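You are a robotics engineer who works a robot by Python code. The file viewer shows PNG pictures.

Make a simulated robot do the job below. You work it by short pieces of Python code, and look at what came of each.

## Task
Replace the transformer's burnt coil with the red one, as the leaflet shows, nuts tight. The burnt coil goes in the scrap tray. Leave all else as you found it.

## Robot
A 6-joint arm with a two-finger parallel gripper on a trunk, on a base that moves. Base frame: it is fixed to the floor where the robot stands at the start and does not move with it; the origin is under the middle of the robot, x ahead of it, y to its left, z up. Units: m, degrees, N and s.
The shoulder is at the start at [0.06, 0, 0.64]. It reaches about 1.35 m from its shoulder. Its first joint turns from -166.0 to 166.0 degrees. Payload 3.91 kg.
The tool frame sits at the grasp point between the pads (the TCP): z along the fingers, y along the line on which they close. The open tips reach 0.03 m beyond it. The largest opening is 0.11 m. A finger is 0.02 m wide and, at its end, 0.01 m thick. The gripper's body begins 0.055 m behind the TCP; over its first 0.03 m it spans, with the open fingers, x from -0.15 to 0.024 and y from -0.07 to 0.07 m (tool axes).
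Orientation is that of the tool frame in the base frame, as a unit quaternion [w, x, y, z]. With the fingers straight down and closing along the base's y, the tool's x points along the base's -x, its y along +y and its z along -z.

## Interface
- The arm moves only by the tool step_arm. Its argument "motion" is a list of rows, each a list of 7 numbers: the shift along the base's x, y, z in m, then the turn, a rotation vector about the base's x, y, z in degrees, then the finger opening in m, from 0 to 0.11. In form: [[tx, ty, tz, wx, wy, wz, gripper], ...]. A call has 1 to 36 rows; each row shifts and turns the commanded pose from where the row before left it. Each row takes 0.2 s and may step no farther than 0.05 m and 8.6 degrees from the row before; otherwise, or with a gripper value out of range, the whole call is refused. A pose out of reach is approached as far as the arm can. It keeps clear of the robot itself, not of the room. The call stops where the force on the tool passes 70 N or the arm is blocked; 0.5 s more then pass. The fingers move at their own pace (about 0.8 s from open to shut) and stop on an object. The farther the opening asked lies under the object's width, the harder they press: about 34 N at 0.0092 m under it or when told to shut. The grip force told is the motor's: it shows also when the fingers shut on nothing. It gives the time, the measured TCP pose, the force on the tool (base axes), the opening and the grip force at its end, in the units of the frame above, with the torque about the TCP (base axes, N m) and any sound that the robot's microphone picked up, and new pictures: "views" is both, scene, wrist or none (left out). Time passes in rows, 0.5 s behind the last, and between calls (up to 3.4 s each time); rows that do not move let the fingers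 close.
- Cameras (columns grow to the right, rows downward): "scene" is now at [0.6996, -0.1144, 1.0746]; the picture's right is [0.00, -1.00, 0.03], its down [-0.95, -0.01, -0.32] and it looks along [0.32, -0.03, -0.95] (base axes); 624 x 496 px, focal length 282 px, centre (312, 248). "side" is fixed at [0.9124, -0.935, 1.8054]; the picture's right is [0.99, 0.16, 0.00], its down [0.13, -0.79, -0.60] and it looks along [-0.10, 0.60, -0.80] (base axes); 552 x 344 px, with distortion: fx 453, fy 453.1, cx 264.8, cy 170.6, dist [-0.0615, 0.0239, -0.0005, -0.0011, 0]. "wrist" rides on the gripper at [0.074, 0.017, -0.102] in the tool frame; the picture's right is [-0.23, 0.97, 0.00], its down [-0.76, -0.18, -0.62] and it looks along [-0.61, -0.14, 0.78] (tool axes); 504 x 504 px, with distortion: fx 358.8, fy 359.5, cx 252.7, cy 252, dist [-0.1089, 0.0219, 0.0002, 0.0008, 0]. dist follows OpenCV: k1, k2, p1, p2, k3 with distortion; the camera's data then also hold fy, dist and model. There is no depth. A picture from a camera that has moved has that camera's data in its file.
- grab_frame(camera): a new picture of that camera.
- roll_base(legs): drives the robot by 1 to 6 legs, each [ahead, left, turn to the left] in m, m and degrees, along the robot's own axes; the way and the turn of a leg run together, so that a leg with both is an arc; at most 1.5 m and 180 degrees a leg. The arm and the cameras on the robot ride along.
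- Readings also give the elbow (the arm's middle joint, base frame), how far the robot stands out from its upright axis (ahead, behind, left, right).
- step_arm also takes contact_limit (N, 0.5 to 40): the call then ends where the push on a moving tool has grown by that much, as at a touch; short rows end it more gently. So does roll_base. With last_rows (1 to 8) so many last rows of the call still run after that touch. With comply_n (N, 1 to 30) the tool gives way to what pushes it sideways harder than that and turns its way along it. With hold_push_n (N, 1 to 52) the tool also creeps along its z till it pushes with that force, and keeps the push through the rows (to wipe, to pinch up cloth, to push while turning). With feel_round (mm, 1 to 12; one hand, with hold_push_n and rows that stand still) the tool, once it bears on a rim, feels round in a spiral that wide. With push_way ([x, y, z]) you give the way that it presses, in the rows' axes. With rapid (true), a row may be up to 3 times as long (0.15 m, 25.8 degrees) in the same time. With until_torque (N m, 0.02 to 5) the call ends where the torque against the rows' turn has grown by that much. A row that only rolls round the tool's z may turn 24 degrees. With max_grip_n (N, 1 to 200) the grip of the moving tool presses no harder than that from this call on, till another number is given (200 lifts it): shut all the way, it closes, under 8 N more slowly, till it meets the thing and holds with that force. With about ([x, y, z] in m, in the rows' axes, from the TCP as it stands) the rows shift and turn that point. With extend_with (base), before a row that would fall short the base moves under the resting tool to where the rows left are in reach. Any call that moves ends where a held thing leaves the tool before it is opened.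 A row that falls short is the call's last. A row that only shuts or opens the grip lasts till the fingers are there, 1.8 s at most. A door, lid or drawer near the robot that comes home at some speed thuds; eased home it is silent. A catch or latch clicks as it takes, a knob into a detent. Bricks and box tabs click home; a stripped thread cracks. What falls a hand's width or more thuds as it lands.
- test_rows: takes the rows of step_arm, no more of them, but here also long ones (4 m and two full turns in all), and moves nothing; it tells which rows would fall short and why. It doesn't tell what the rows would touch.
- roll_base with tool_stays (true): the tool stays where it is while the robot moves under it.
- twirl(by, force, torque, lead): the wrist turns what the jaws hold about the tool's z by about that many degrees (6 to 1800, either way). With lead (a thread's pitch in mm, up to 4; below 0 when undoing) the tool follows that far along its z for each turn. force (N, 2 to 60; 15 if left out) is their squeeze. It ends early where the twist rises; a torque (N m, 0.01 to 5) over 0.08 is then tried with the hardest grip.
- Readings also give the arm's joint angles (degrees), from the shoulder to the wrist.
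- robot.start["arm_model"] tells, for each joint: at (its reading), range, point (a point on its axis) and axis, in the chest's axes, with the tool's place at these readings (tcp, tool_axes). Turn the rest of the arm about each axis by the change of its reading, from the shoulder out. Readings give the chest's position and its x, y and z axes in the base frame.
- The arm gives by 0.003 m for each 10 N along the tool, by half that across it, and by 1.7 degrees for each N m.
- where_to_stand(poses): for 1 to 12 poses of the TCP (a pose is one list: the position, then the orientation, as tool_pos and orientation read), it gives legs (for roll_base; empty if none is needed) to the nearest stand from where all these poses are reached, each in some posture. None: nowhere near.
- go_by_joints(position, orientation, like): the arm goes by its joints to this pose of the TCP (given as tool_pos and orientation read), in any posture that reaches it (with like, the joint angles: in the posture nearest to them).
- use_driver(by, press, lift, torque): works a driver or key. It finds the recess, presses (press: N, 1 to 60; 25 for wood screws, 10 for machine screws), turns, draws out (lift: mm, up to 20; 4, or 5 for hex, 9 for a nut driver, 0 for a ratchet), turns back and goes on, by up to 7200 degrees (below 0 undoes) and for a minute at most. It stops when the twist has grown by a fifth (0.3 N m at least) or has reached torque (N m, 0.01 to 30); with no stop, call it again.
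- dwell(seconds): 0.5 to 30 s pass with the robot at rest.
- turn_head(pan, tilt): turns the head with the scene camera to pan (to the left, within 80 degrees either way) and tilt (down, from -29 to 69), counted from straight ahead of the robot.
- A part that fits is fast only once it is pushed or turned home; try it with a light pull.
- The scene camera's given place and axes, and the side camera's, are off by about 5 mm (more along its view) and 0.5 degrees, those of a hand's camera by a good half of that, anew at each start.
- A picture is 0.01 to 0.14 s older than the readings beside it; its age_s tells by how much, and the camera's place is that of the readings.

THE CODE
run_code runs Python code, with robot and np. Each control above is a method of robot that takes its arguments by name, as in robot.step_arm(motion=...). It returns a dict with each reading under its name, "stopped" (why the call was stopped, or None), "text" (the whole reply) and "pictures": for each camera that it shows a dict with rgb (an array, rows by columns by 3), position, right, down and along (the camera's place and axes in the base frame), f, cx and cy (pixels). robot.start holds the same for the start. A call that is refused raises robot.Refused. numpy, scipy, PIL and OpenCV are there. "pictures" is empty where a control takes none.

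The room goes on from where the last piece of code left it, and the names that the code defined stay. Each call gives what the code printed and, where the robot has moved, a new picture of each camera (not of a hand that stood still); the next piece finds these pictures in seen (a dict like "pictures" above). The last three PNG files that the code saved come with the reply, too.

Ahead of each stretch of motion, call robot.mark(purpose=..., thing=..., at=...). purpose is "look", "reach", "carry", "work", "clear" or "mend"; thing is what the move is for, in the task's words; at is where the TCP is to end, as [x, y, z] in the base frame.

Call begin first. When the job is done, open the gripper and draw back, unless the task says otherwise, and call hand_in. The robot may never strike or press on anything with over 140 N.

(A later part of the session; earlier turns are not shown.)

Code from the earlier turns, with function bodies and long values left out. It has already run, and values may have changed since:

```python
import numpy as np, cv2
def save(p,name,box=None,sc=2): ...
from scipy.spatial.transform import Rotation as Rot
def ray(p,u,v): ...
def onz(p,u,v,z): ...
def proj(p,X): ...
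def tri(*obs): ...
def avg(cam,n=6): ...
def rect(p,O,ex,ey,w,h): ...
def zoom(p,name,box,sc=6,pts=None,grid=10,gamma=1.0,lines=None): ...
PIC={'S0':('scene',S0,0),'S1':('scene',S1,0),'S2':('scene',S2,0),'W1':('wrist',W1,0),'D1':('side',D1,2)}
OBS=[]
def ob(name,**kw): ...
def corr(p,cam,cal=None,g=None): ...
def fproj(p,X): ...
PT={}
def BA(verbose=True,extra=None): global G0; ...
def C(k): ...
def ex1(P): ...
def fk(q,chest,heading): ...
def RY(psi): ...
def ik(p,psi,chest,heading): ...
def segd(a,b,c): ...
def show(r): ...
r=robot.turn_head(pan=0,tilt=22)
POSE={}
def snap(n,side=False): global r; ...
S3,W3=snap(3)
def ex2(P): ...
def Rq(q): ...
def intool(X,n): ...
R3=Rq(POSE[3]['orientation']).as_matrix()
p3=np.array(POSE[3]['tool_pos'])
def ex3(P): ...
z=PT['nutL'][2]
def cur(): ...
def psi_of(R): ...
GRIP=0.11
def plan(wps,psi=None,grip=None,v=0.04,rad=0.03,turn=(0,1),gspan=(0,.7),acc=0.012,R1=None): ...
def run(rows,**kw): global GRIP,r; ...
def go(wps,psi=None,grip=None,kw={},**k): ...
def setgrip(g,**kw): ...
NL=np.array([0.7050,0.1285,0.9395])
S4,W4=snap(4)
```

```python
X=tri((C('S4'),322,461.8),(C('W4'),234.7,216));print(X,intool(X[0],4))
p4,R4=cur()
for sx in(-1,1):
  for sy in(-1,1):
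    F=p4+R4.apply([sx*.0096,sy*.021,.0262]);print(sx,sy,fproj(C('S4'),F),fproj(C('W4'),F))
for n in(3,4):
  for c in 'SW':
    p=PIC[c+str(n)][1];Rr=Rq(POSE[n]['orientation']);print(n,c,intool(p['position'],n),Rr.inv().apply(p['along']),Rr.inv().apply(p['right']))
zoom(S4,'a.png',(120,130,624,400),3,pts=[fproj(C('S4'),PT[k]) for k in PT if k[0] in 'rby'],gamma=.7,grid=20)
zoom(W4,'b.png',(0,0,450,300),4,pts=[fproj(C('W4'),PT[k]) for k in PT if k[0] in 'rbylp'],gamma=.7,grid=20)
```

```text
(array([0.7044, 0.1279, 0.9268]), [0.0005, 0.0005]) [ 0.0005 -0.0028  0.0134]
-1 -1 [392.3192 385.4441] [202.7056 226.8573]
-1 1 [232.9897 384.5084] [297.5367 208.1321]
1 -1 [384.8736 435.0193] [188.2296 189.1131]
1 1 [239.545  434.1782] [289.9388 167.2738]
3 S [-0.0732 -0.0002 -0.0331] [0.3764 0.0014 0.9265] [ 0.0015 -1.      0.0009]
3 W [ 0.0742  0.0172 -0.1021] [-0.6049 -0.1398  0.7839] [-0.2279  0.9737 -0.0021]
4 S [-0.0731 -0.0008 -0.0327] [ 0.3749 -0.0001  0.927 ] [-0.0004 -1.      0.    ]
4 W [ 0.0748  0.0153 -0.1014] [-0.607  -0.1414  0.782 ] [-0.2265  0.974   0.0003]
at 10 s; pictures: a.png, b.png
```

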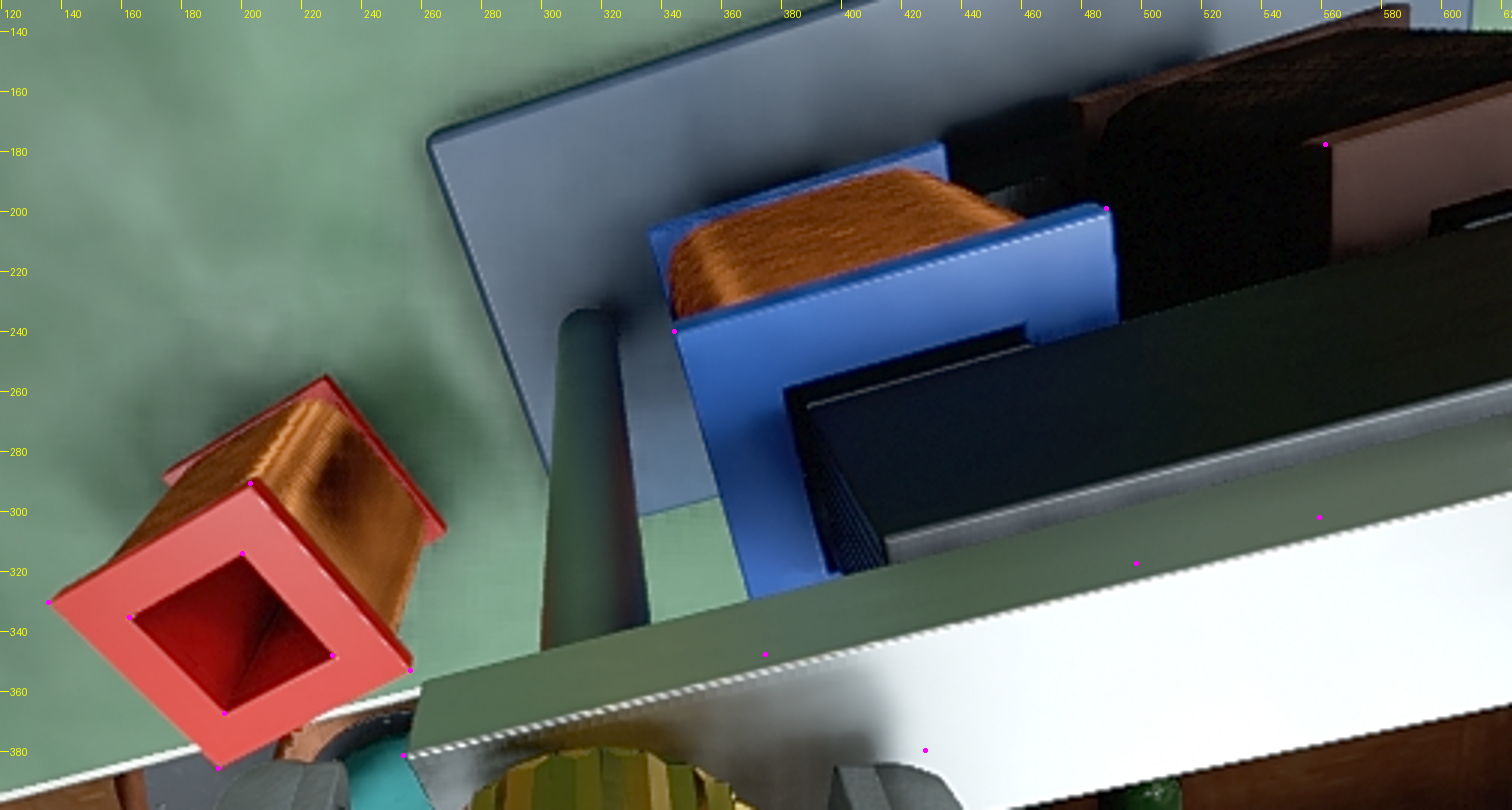

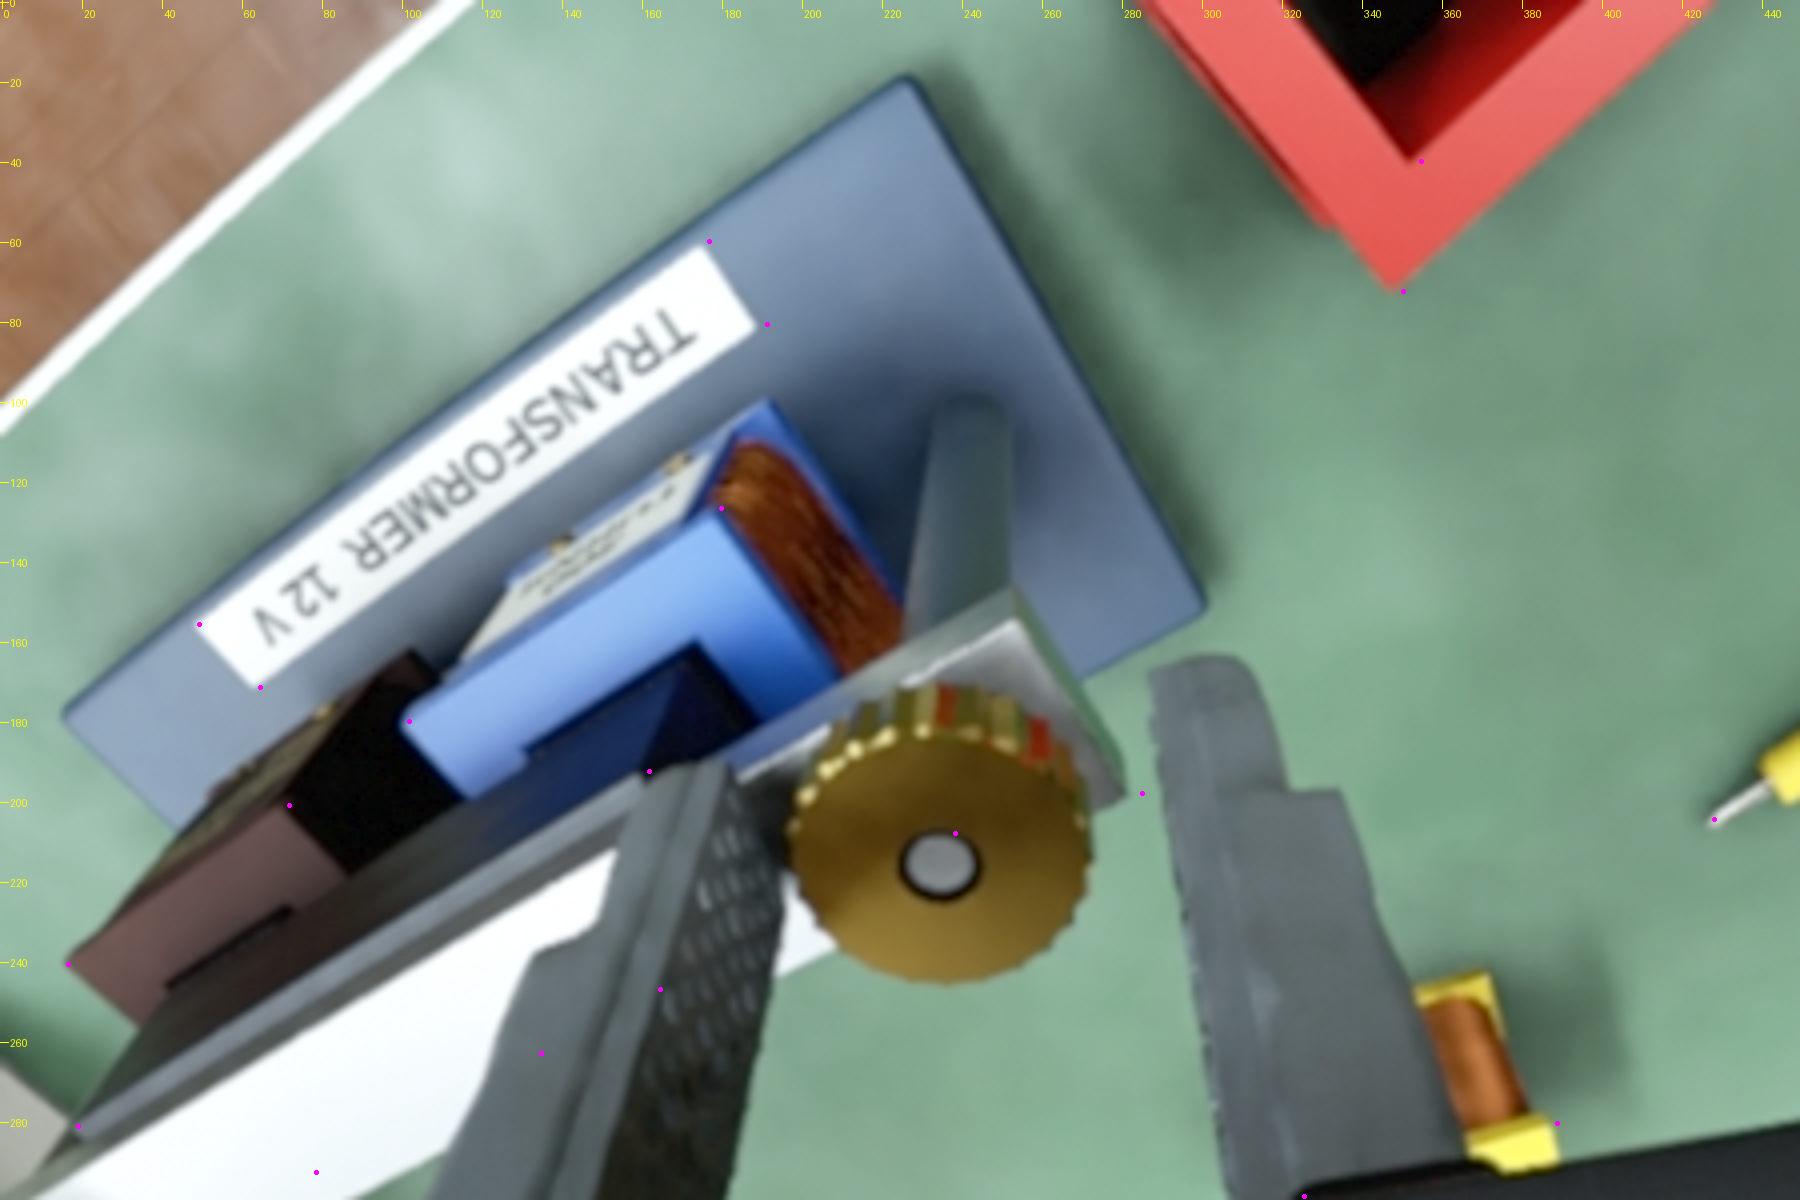

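```python
def totool(p,n):
    Rr=Rq(POSE[n]['orientation']).inv();q=dict(p);q['position']=intool(p['position'],n)
    for k in('right','down','along'):q[k]=Rr.apply(p[k])
    return q
ES,EW=totool(C('S3'),3),totool(C('W3'),3)
print(tri((ES,322,461.8),(EW,234.7,216)))
for sx in(-1,1):
  for sy in(-1,1):
    F=[sx*.0096,sy*.021,.0262];print(sx,sy,fproj(ES,F),fproj(EW,F))
for c in('scene','wrist'):print(seen[c]['position'],robot.grab_frame(camera=c)['pictures'][c]['position'],PIC[c[0].upper()+'4'][1]['position'])
print(robot.test_rows(motion=[[0,0,0,0,0,0,.042]])['text'])
```

```text
(array([ 0.0004, -0.0013,  0.0129]), [0.0001, 0.0001])
-1 -1 [395.1993 383.9728] [198.213  227.1288]
-1 1 [236.7047 383.146 ] [292.5146 208.1979]
1 -1 [387.6436 433.3581] [183.4197 189.5013]
1 1 [243.06   432.5717] [284.4691 167.4441]
[0.7745 0.1045 0.9726] [0.7745 0.1045 0.9726] [0.7745 0.1045 0.9726]
[0.6412 0.1699 1.0419] [0.6412 0.1699 1.0419] [0.6412 0.1699 1.0419]
every row is in reach
at 10 s; pictures: scene, wrist, side
```

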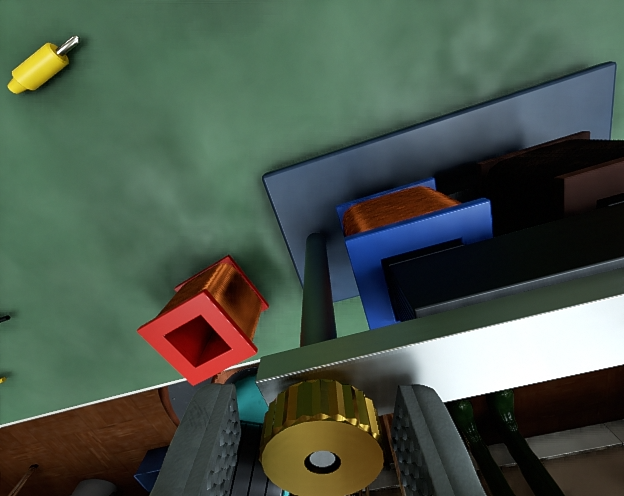

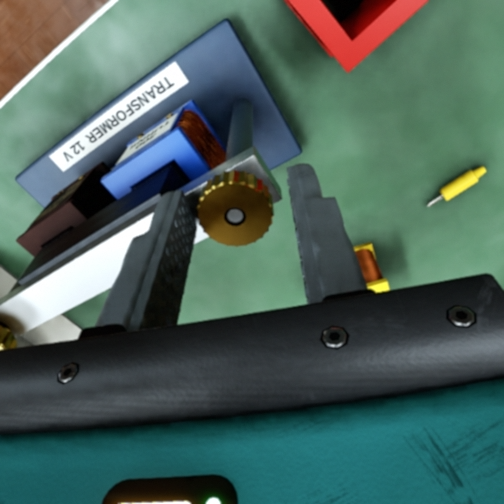

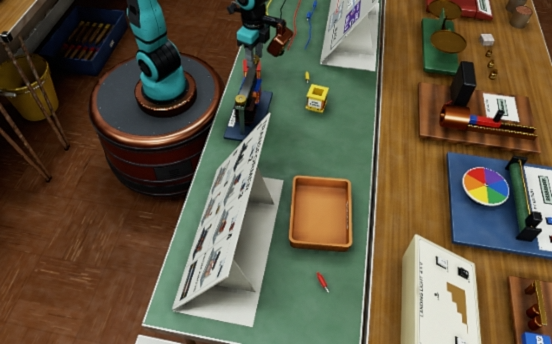

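```python
def shift(d,g=None,w=(0,0,0),**kw): return run([list(map(float,d))+list(map(float,w))+[GRIP if g is None else g]],**kw)
shift(cur()[1].apply([.0004,-.0013,0]),g=.038)
robot.mark(purpose='work',thing='left nut',at=(NL+[0,0,.012]).tolist())
r=robot.twirl(by=-720,force=15,torque=0.8,lead=-1.5);show(r);GRIP=r['finger_gap']
S5,W5=snap(5)
zoom(S5,'a.png',(190,330,440,496),6,pts=fproj(ES,[0,0,.0129]),gamma=.7)
zoom(W5,'b.png',(150,120,380,320),6,pts=fproj(EW,[0,0,.0129]),gamma=.7)
```

```text
{'stopped': None, 'time_s': 10.7, 'tool_pos': [0.7039, 0.1292, 0.9398], 'orientation': [-0.002, 0.173, 0.985, 0.001], 'ft_force': [-0.1, -0.1, 0.1], 'moment': [0.0, 0.01, -0.04], 'finger_gap': 0.0382, 'finger_force': 0.3, 'joint angles': [12.5, -7.0, 0.0, 111.0, 0.0, 76.3, -12.5]}
  > joints allow a turn about the tool's z of: [180.0, -160.0]
{'stopped': None, 'time_s': 50.0, 'tool_pos': [0.7052, 0.1286, 0.9419], 'orientation': [-0.003, 0.174, 0.985, -0.003], 'ft_force': [0.5, 0.6, 0.7], 'moment': [-0.02, 0.02, -0.02], 'finger_gap': 0.0433, 'finger_force': 0.0, 'joint angles': [12.3, -7.1, 0.0, 110.8, -0.5, 76.3, -12.1]}
  > mean force: [0.26, 0.75, 0.39]
  > fingers rolled: -720.0
  > strokes: 6
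at 50 s; pictures: scene, wrist, side, a.png, b.png
```

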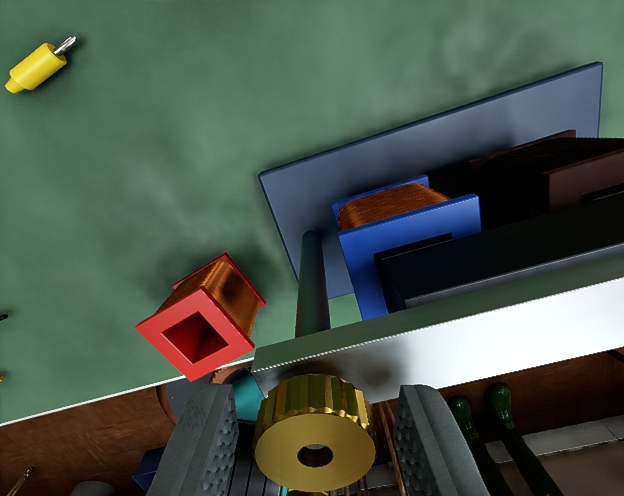

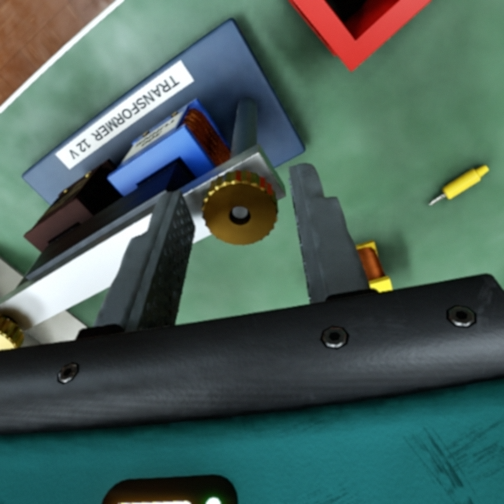

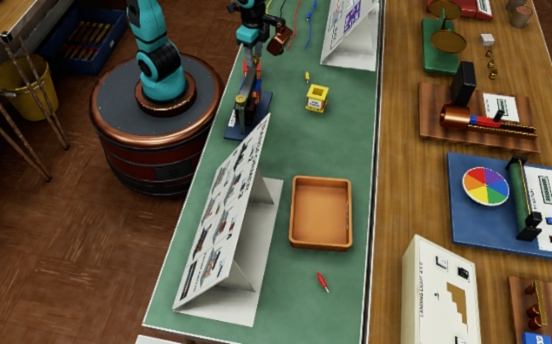

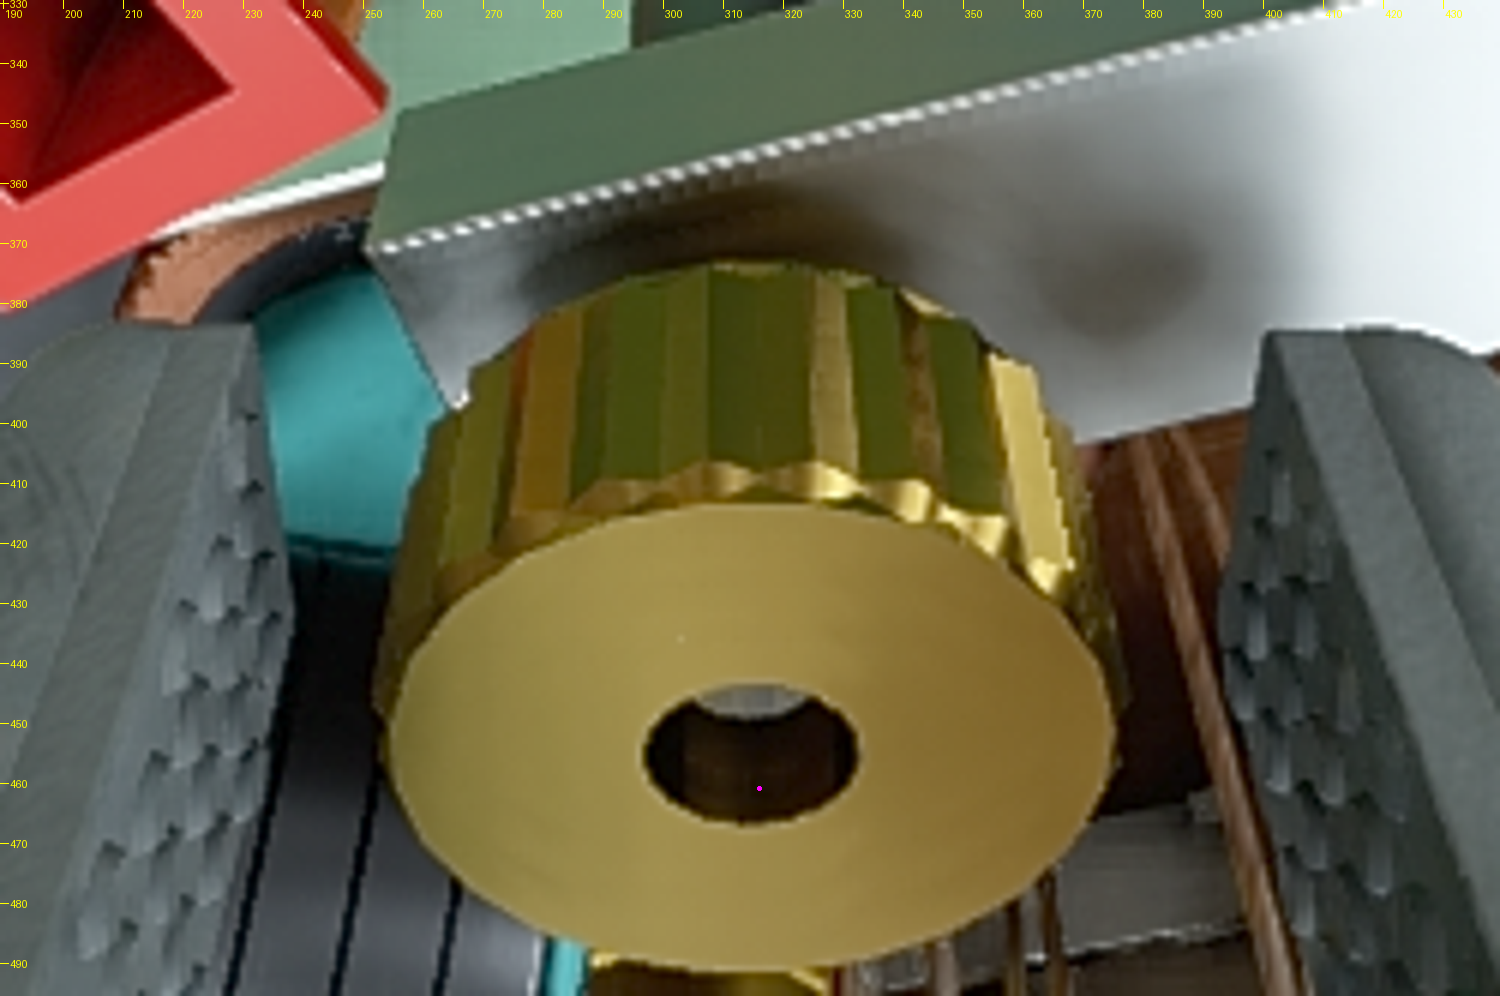

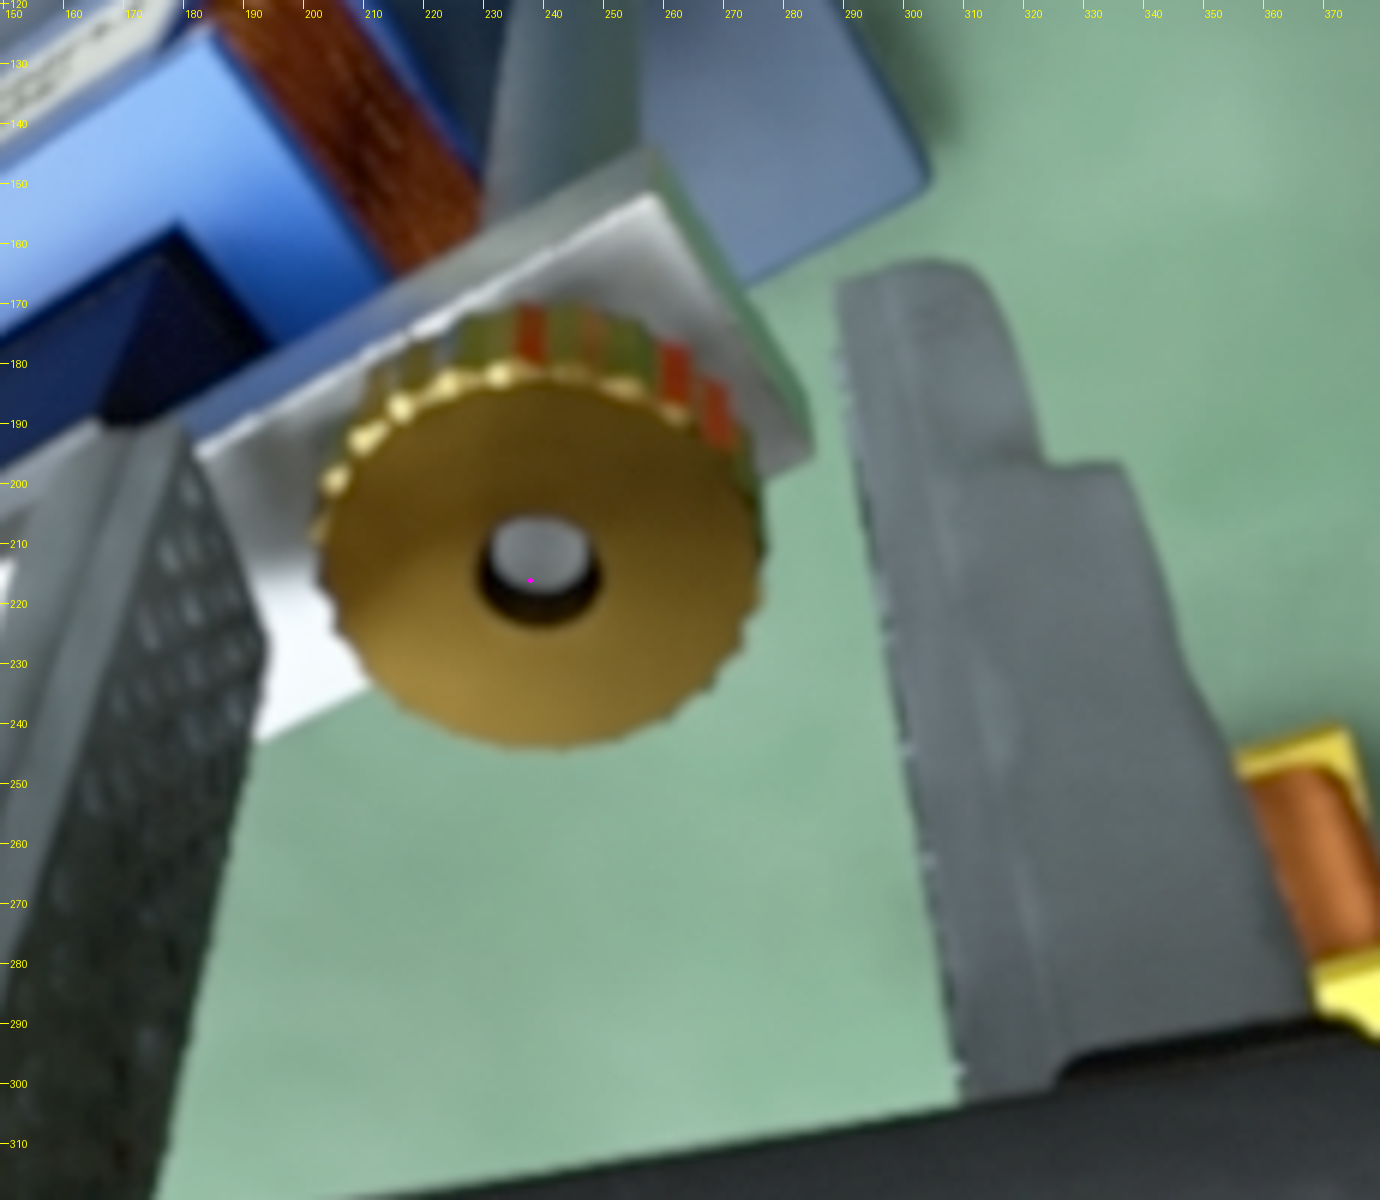

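```python
n4=tri((ES,322,461.8),(EW,234.7,216))[0];n5=tri((ES,314.6,455),(EW,239.4,215))[0]
b4=tri((ES,255.3,382),(EW,281.3,198))[0];b5=tri((ES,250.3,371.5),(EW,285.3,195.3))[0]
print(n4,n5,b4,b5,(b5-n5)-(b4-n4))
# stud top's far edge seen by scene cam
def onx(p,u,v,x,j=0):
    o,d=ray(p,u,v);return o+d*(x-o[j])/d[j]
print(onx(ES,322,466.7,n4[0]+.003)[2]-n4[2],onx(ES,314.6,449,n5[0]+.003)[2]-n5[2])
print('knurl bottom',onx(ES,314,373,n5[0]-.0148)[2]-n5[2])
print('bar thick',onx(ES,260,356,b4[0])[2]-b4[2])
```

```text
[ 0.0004 -0.0013  0.0129] [-0.0003  0.0004  0.014 ] [-0.0059  0.0171  0.03  ] [-0.0067  0.019   0.033 ] [-0.0001  0.0002  0.0019]
0.000743543968300198 0.0033029767396856365
knurl bottom 0.010426915839686112
bar thick 0.0100632239504755
at 50 s; pictures: none, as the robot has not moved
```

```python
r=robot.twirl(by=-1800,force=15,lead=-1.25);show(r);GRIP=r['finger_gap']
S6,W6=snap(6)
zoom(S6,'a.png',(190,310,440,496),5,pts=fproj(ES,[0,0,.014]),gamma=.7)
zoom(W6,'b.png',(150,120,380,320),5,pts=fproj(EW,[0,0,.014]),gamma=.7)
```

```text
{'stopped': 'it has come off its thread and is still held', 'time_s': 92.2, 'tool_pos': [0.7043, 0.1286, 0.949], 'orientation': [-0.001, 0.865, -0.502, 0.002], 'ft_force': [0.3, 0.2, -0.3], 'moment': [0.02, 0.03, -0.03], 'finger_gap': 0.0275, 'finger_force': 12.4, 'joint angles': [12.5, -7.3, 0.0, 110.2, 0.1, 76.6, -152.2]}
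  > fingers rolled: -860.0
  > strokes: 6
  > stopped: it has come off its thread and is still held
at 92 s; pictures: scene, wrist, side, a.png, b.png
```

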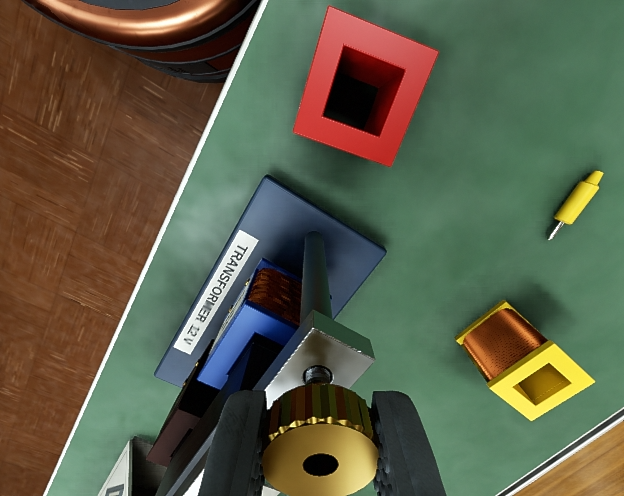

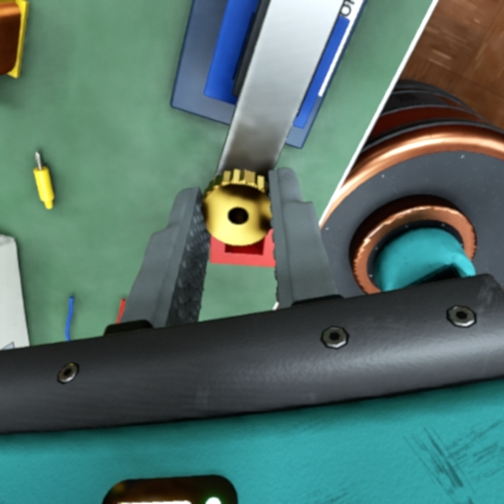

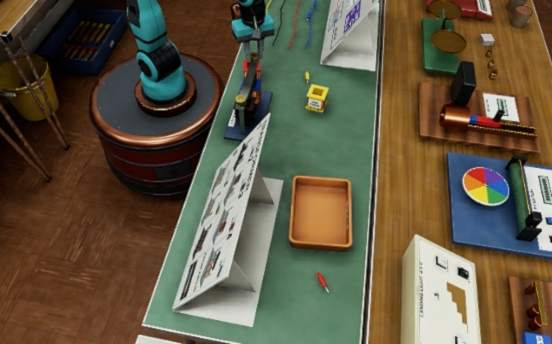

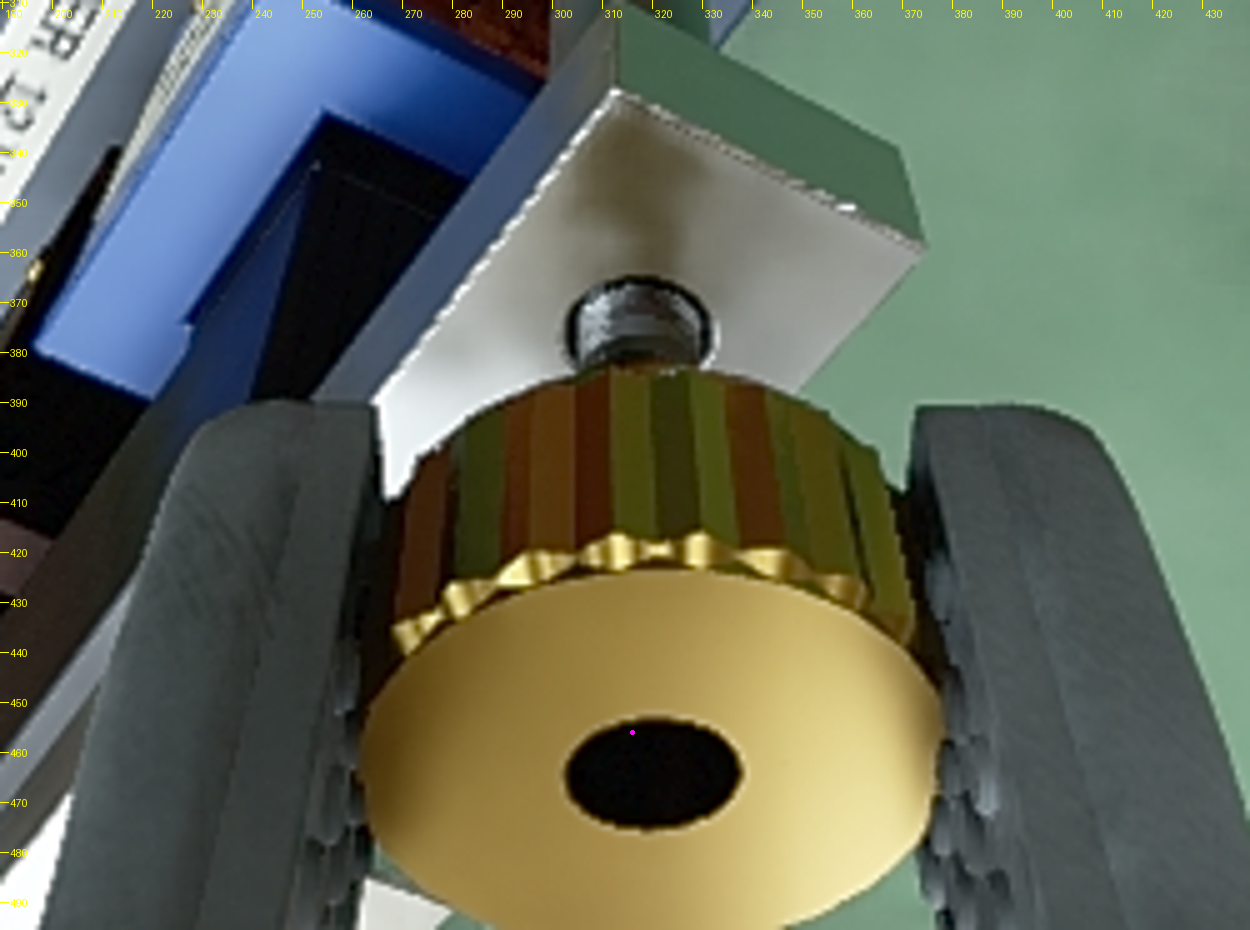

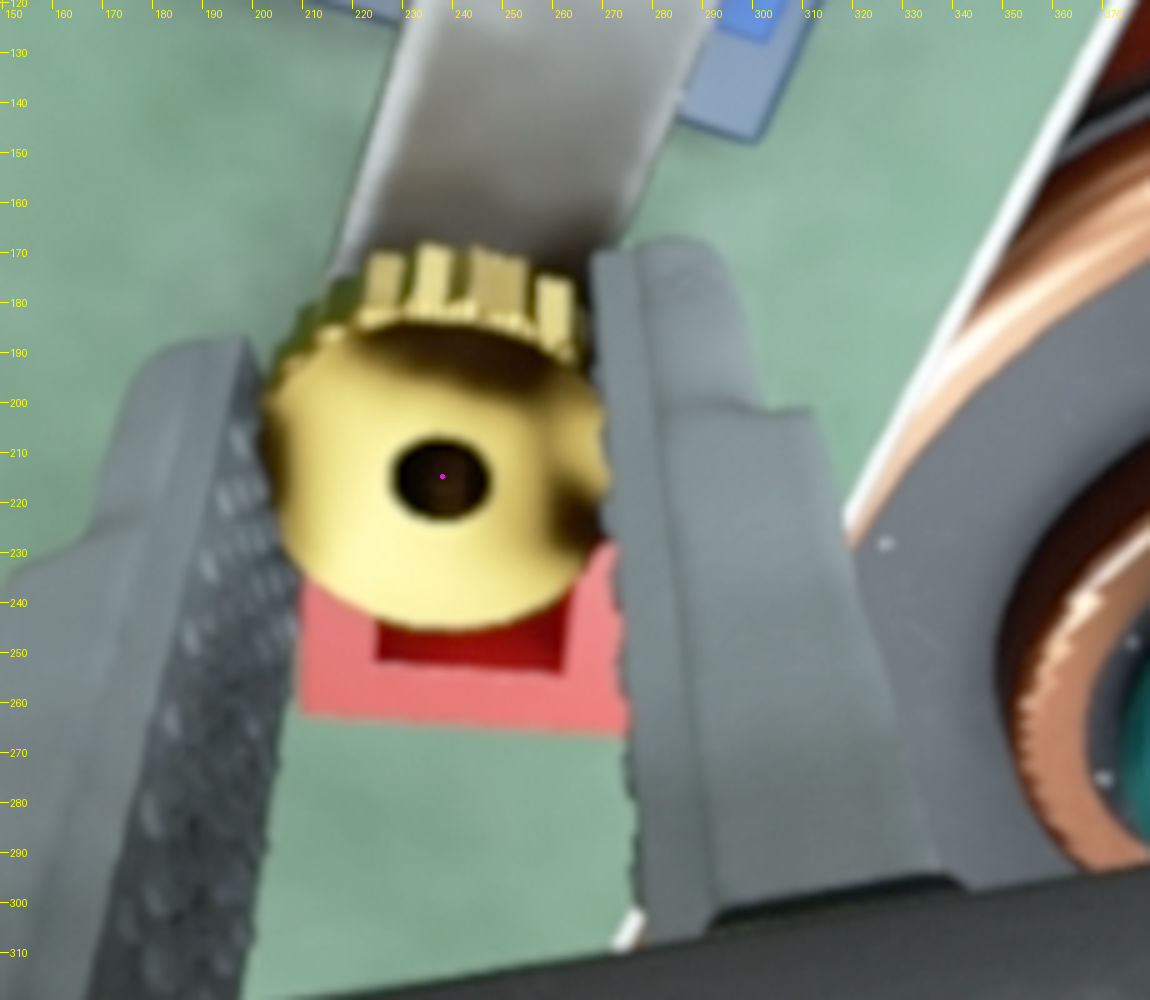

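```python
LOG=[(POSE[n],PIC['S%d'%n][1],PIC['W%d'%n][1]) for n in(3,4,5,6)]
def camR(p): return Rot.from_matrix(np.array([p['right'],p['down'],p['along']]).T)
def rel(j):
    ps=[Rq(l[0]['orientation']).inv().apply(l[j]['position']-np.array(l[0]['tool_pos'])) for l in LOG]
    Rs=Rot.concatenate([Rq(l[0]['orientation']).inv()*camR(l[j]) for l in LOG]);return np.mean(ps,0),Rs.mean(),np.std(ps,0)
def est(l):
    e=[rel(1),rel(2)]
    R=Rot.concatenate([Rq(l[0]['orientation'])]+[camR(l[j+1])*e[j][1].inv() for j in(0,1)]).mean()
    return np.mean([l[0]['tool_pos']]+[l[j+1]['position']-R.apply(e[j][0]) for j in(0,1)],0),R
def cur():
    if LOG[-1][0] is not r:
        LOG.append((r,)+tuple({k:v for k,v in robot.grab_frame(camera=c)['pictures'][c].items() if k!='rgb'} for c in('scene','wrist')))
    return est(LOG[-1])
print(rel(1)[::2],rel(2)[::2])
n6=tri((ES,320.2,464.2),(EW,237.7,215.2));print(n6)
for l,n in zip(LOG[1:],(n4,n5,n6[0])):
    p,R=est(l);print(p,p+R.apply(n))
p,R=cur();OFF_L=p.copy()
PL=np.array([0.81,0.185,0.800])
robot.mark(purpose='carry',thing='left nut',at=PL.tolist())
GRIP=0.023
go([p+[0,0,.035],[PL[0],PL[1],p[2]+.025],PL+[0,0,.007]],psi=70,rad=[.017,.06],turn=(.1,.8),acc=.008)
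run([[0,0,-.002,0,0,0,GRIP]]*7,contact_limit=3)
print(cur()[0])
```

```text
(array([-0.0729, -0.0005, -0.0336]), array([0.0003, 0.0002, 0.0008])) (array([ 0.0747,  0.0164, -0.1026]), array([0.0004, 0.0007, 0.0009]))
(array([ 0.0006, -0.0004,  0.0127]), [0.0005, 0.0005])
[0.7058 0.1298 0.9395] [0.705  0.1288 0.9266]
[0.7049 0.1286 0.9425] [0.7052 0.1288 0.9285]
[0.7042 0.1284 0.9495] [0.7049 0.1281 0.9368]
{'stopped': None, 'time_s': 95.5, 'tool_pos': [0.8104, 0.1858, 0.8077], 'orientation': [-0.001, -0.575, 0.818, -0.003], 'ft_force': [0.0, -0.5, -0.4], 'moment': [0.03, 0.02, -0.01], 'finger_gap': 0.0274, 'finger_force': 17.2, 'joint angles': [2.1, 3.1, 0.0, 114.7, -0.4, 61.9, -92.0]}
  > joints allow a turn about the tool's z of: [260.0, -80.0]
{'stopped': "stopped in row 7: the force on the tool changed by as much as was asked; the commanded pose now lies on the row's line, as far along as the tool got", 'time_s': 97.8, 'tool_pos': [0.8109, 0.1856, 0.7947], 'orientation': [0.0, -0.575, 0.818, -0.003], 'ft_force': [0.8, 1.4, 0.8], 'moment': [0.0, -0.04, 0.0], 'finger_gap': 0.0274, 'finger_force': 17.0, 'joint angles': [2.1, 3.6, 0.0, 115.7, -0.3, 60.4, -92.1]}
  > joints allow a turn about the tool's z of: [260.0, -80.0]
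  > stopped in row 7: the force on the tool changed by as much as was asked; the commanded pose now lies on the row's line, as far along as the tool got
[0.8107 0.1857 0.7946]
at 98 s; pictures: scene, wrist, side
```

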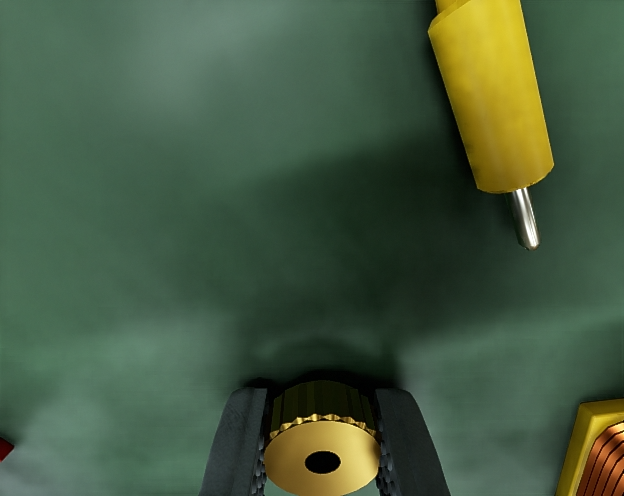

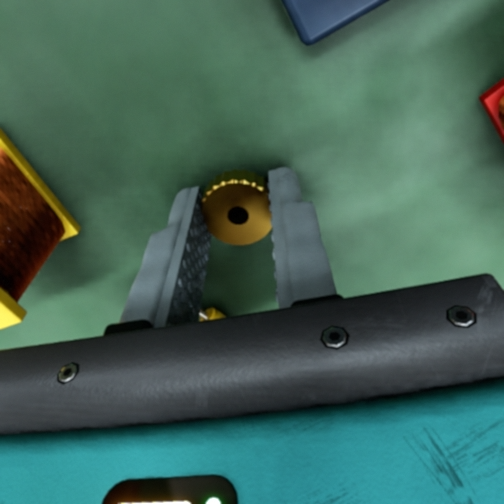

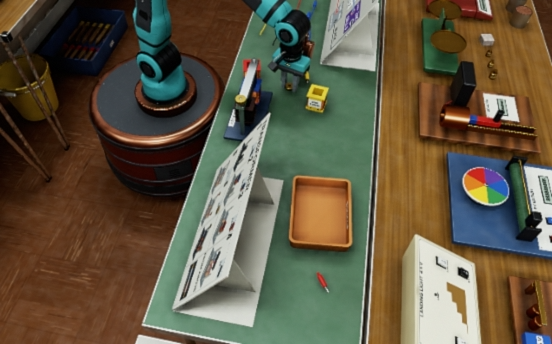

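```python
S7,W7=snap(7)
def world(E,pR,p=None):
    q=dict(E);q['position']=pR[0]+pR[1].apply(E['position'])
    for k in('right','down','along'):q[k]=pR[1].apply(E[k])
    if p is not None:q['rgb']=p['rgb']
    return q
P6=est(LOG[3]);c6=world(ES,P6,S6)
print(fproj(c6,PT['bar_bl']),fproj(c6,[.705,.1286,.9096]),fproj(c6,PT['red_br']),fproj(c6,PT['lab_lf']))
print(tri((c6,375,358.5),(world(ES,est(LOG[1])),255.3,382)))
print('plug',tri((world(ES,cur()),531,249),(c6,549,239),(world(EW,est(LOG[1])),427,206)))
zoom(S7,'a.png',(190,330,440,496),6,gamma=.5)
zoom(W7,'b.png',(150,120,380,320),5,gamma=.6)
zoom(S6,'c.png',(130,0,624,440),3,gamma=.7,pts=[fproj(c6,PT[k]) for k in PT if k[0] in 'rbylp'],grid=20)
```

```text
[375.1455 353.9488] [317.0335 371.4066] [391.4418 162.9532] [239.3407 226.839 ]
(array([0.7177, 0.1431, 0.9104]), [0.0002, 0.0002])
plug (array([0.8682, 0.2174, 0.7711]), [0.0001, 0.0012, 0.0011])
at 98 s; pictures: a.png, b.png, c.png
```

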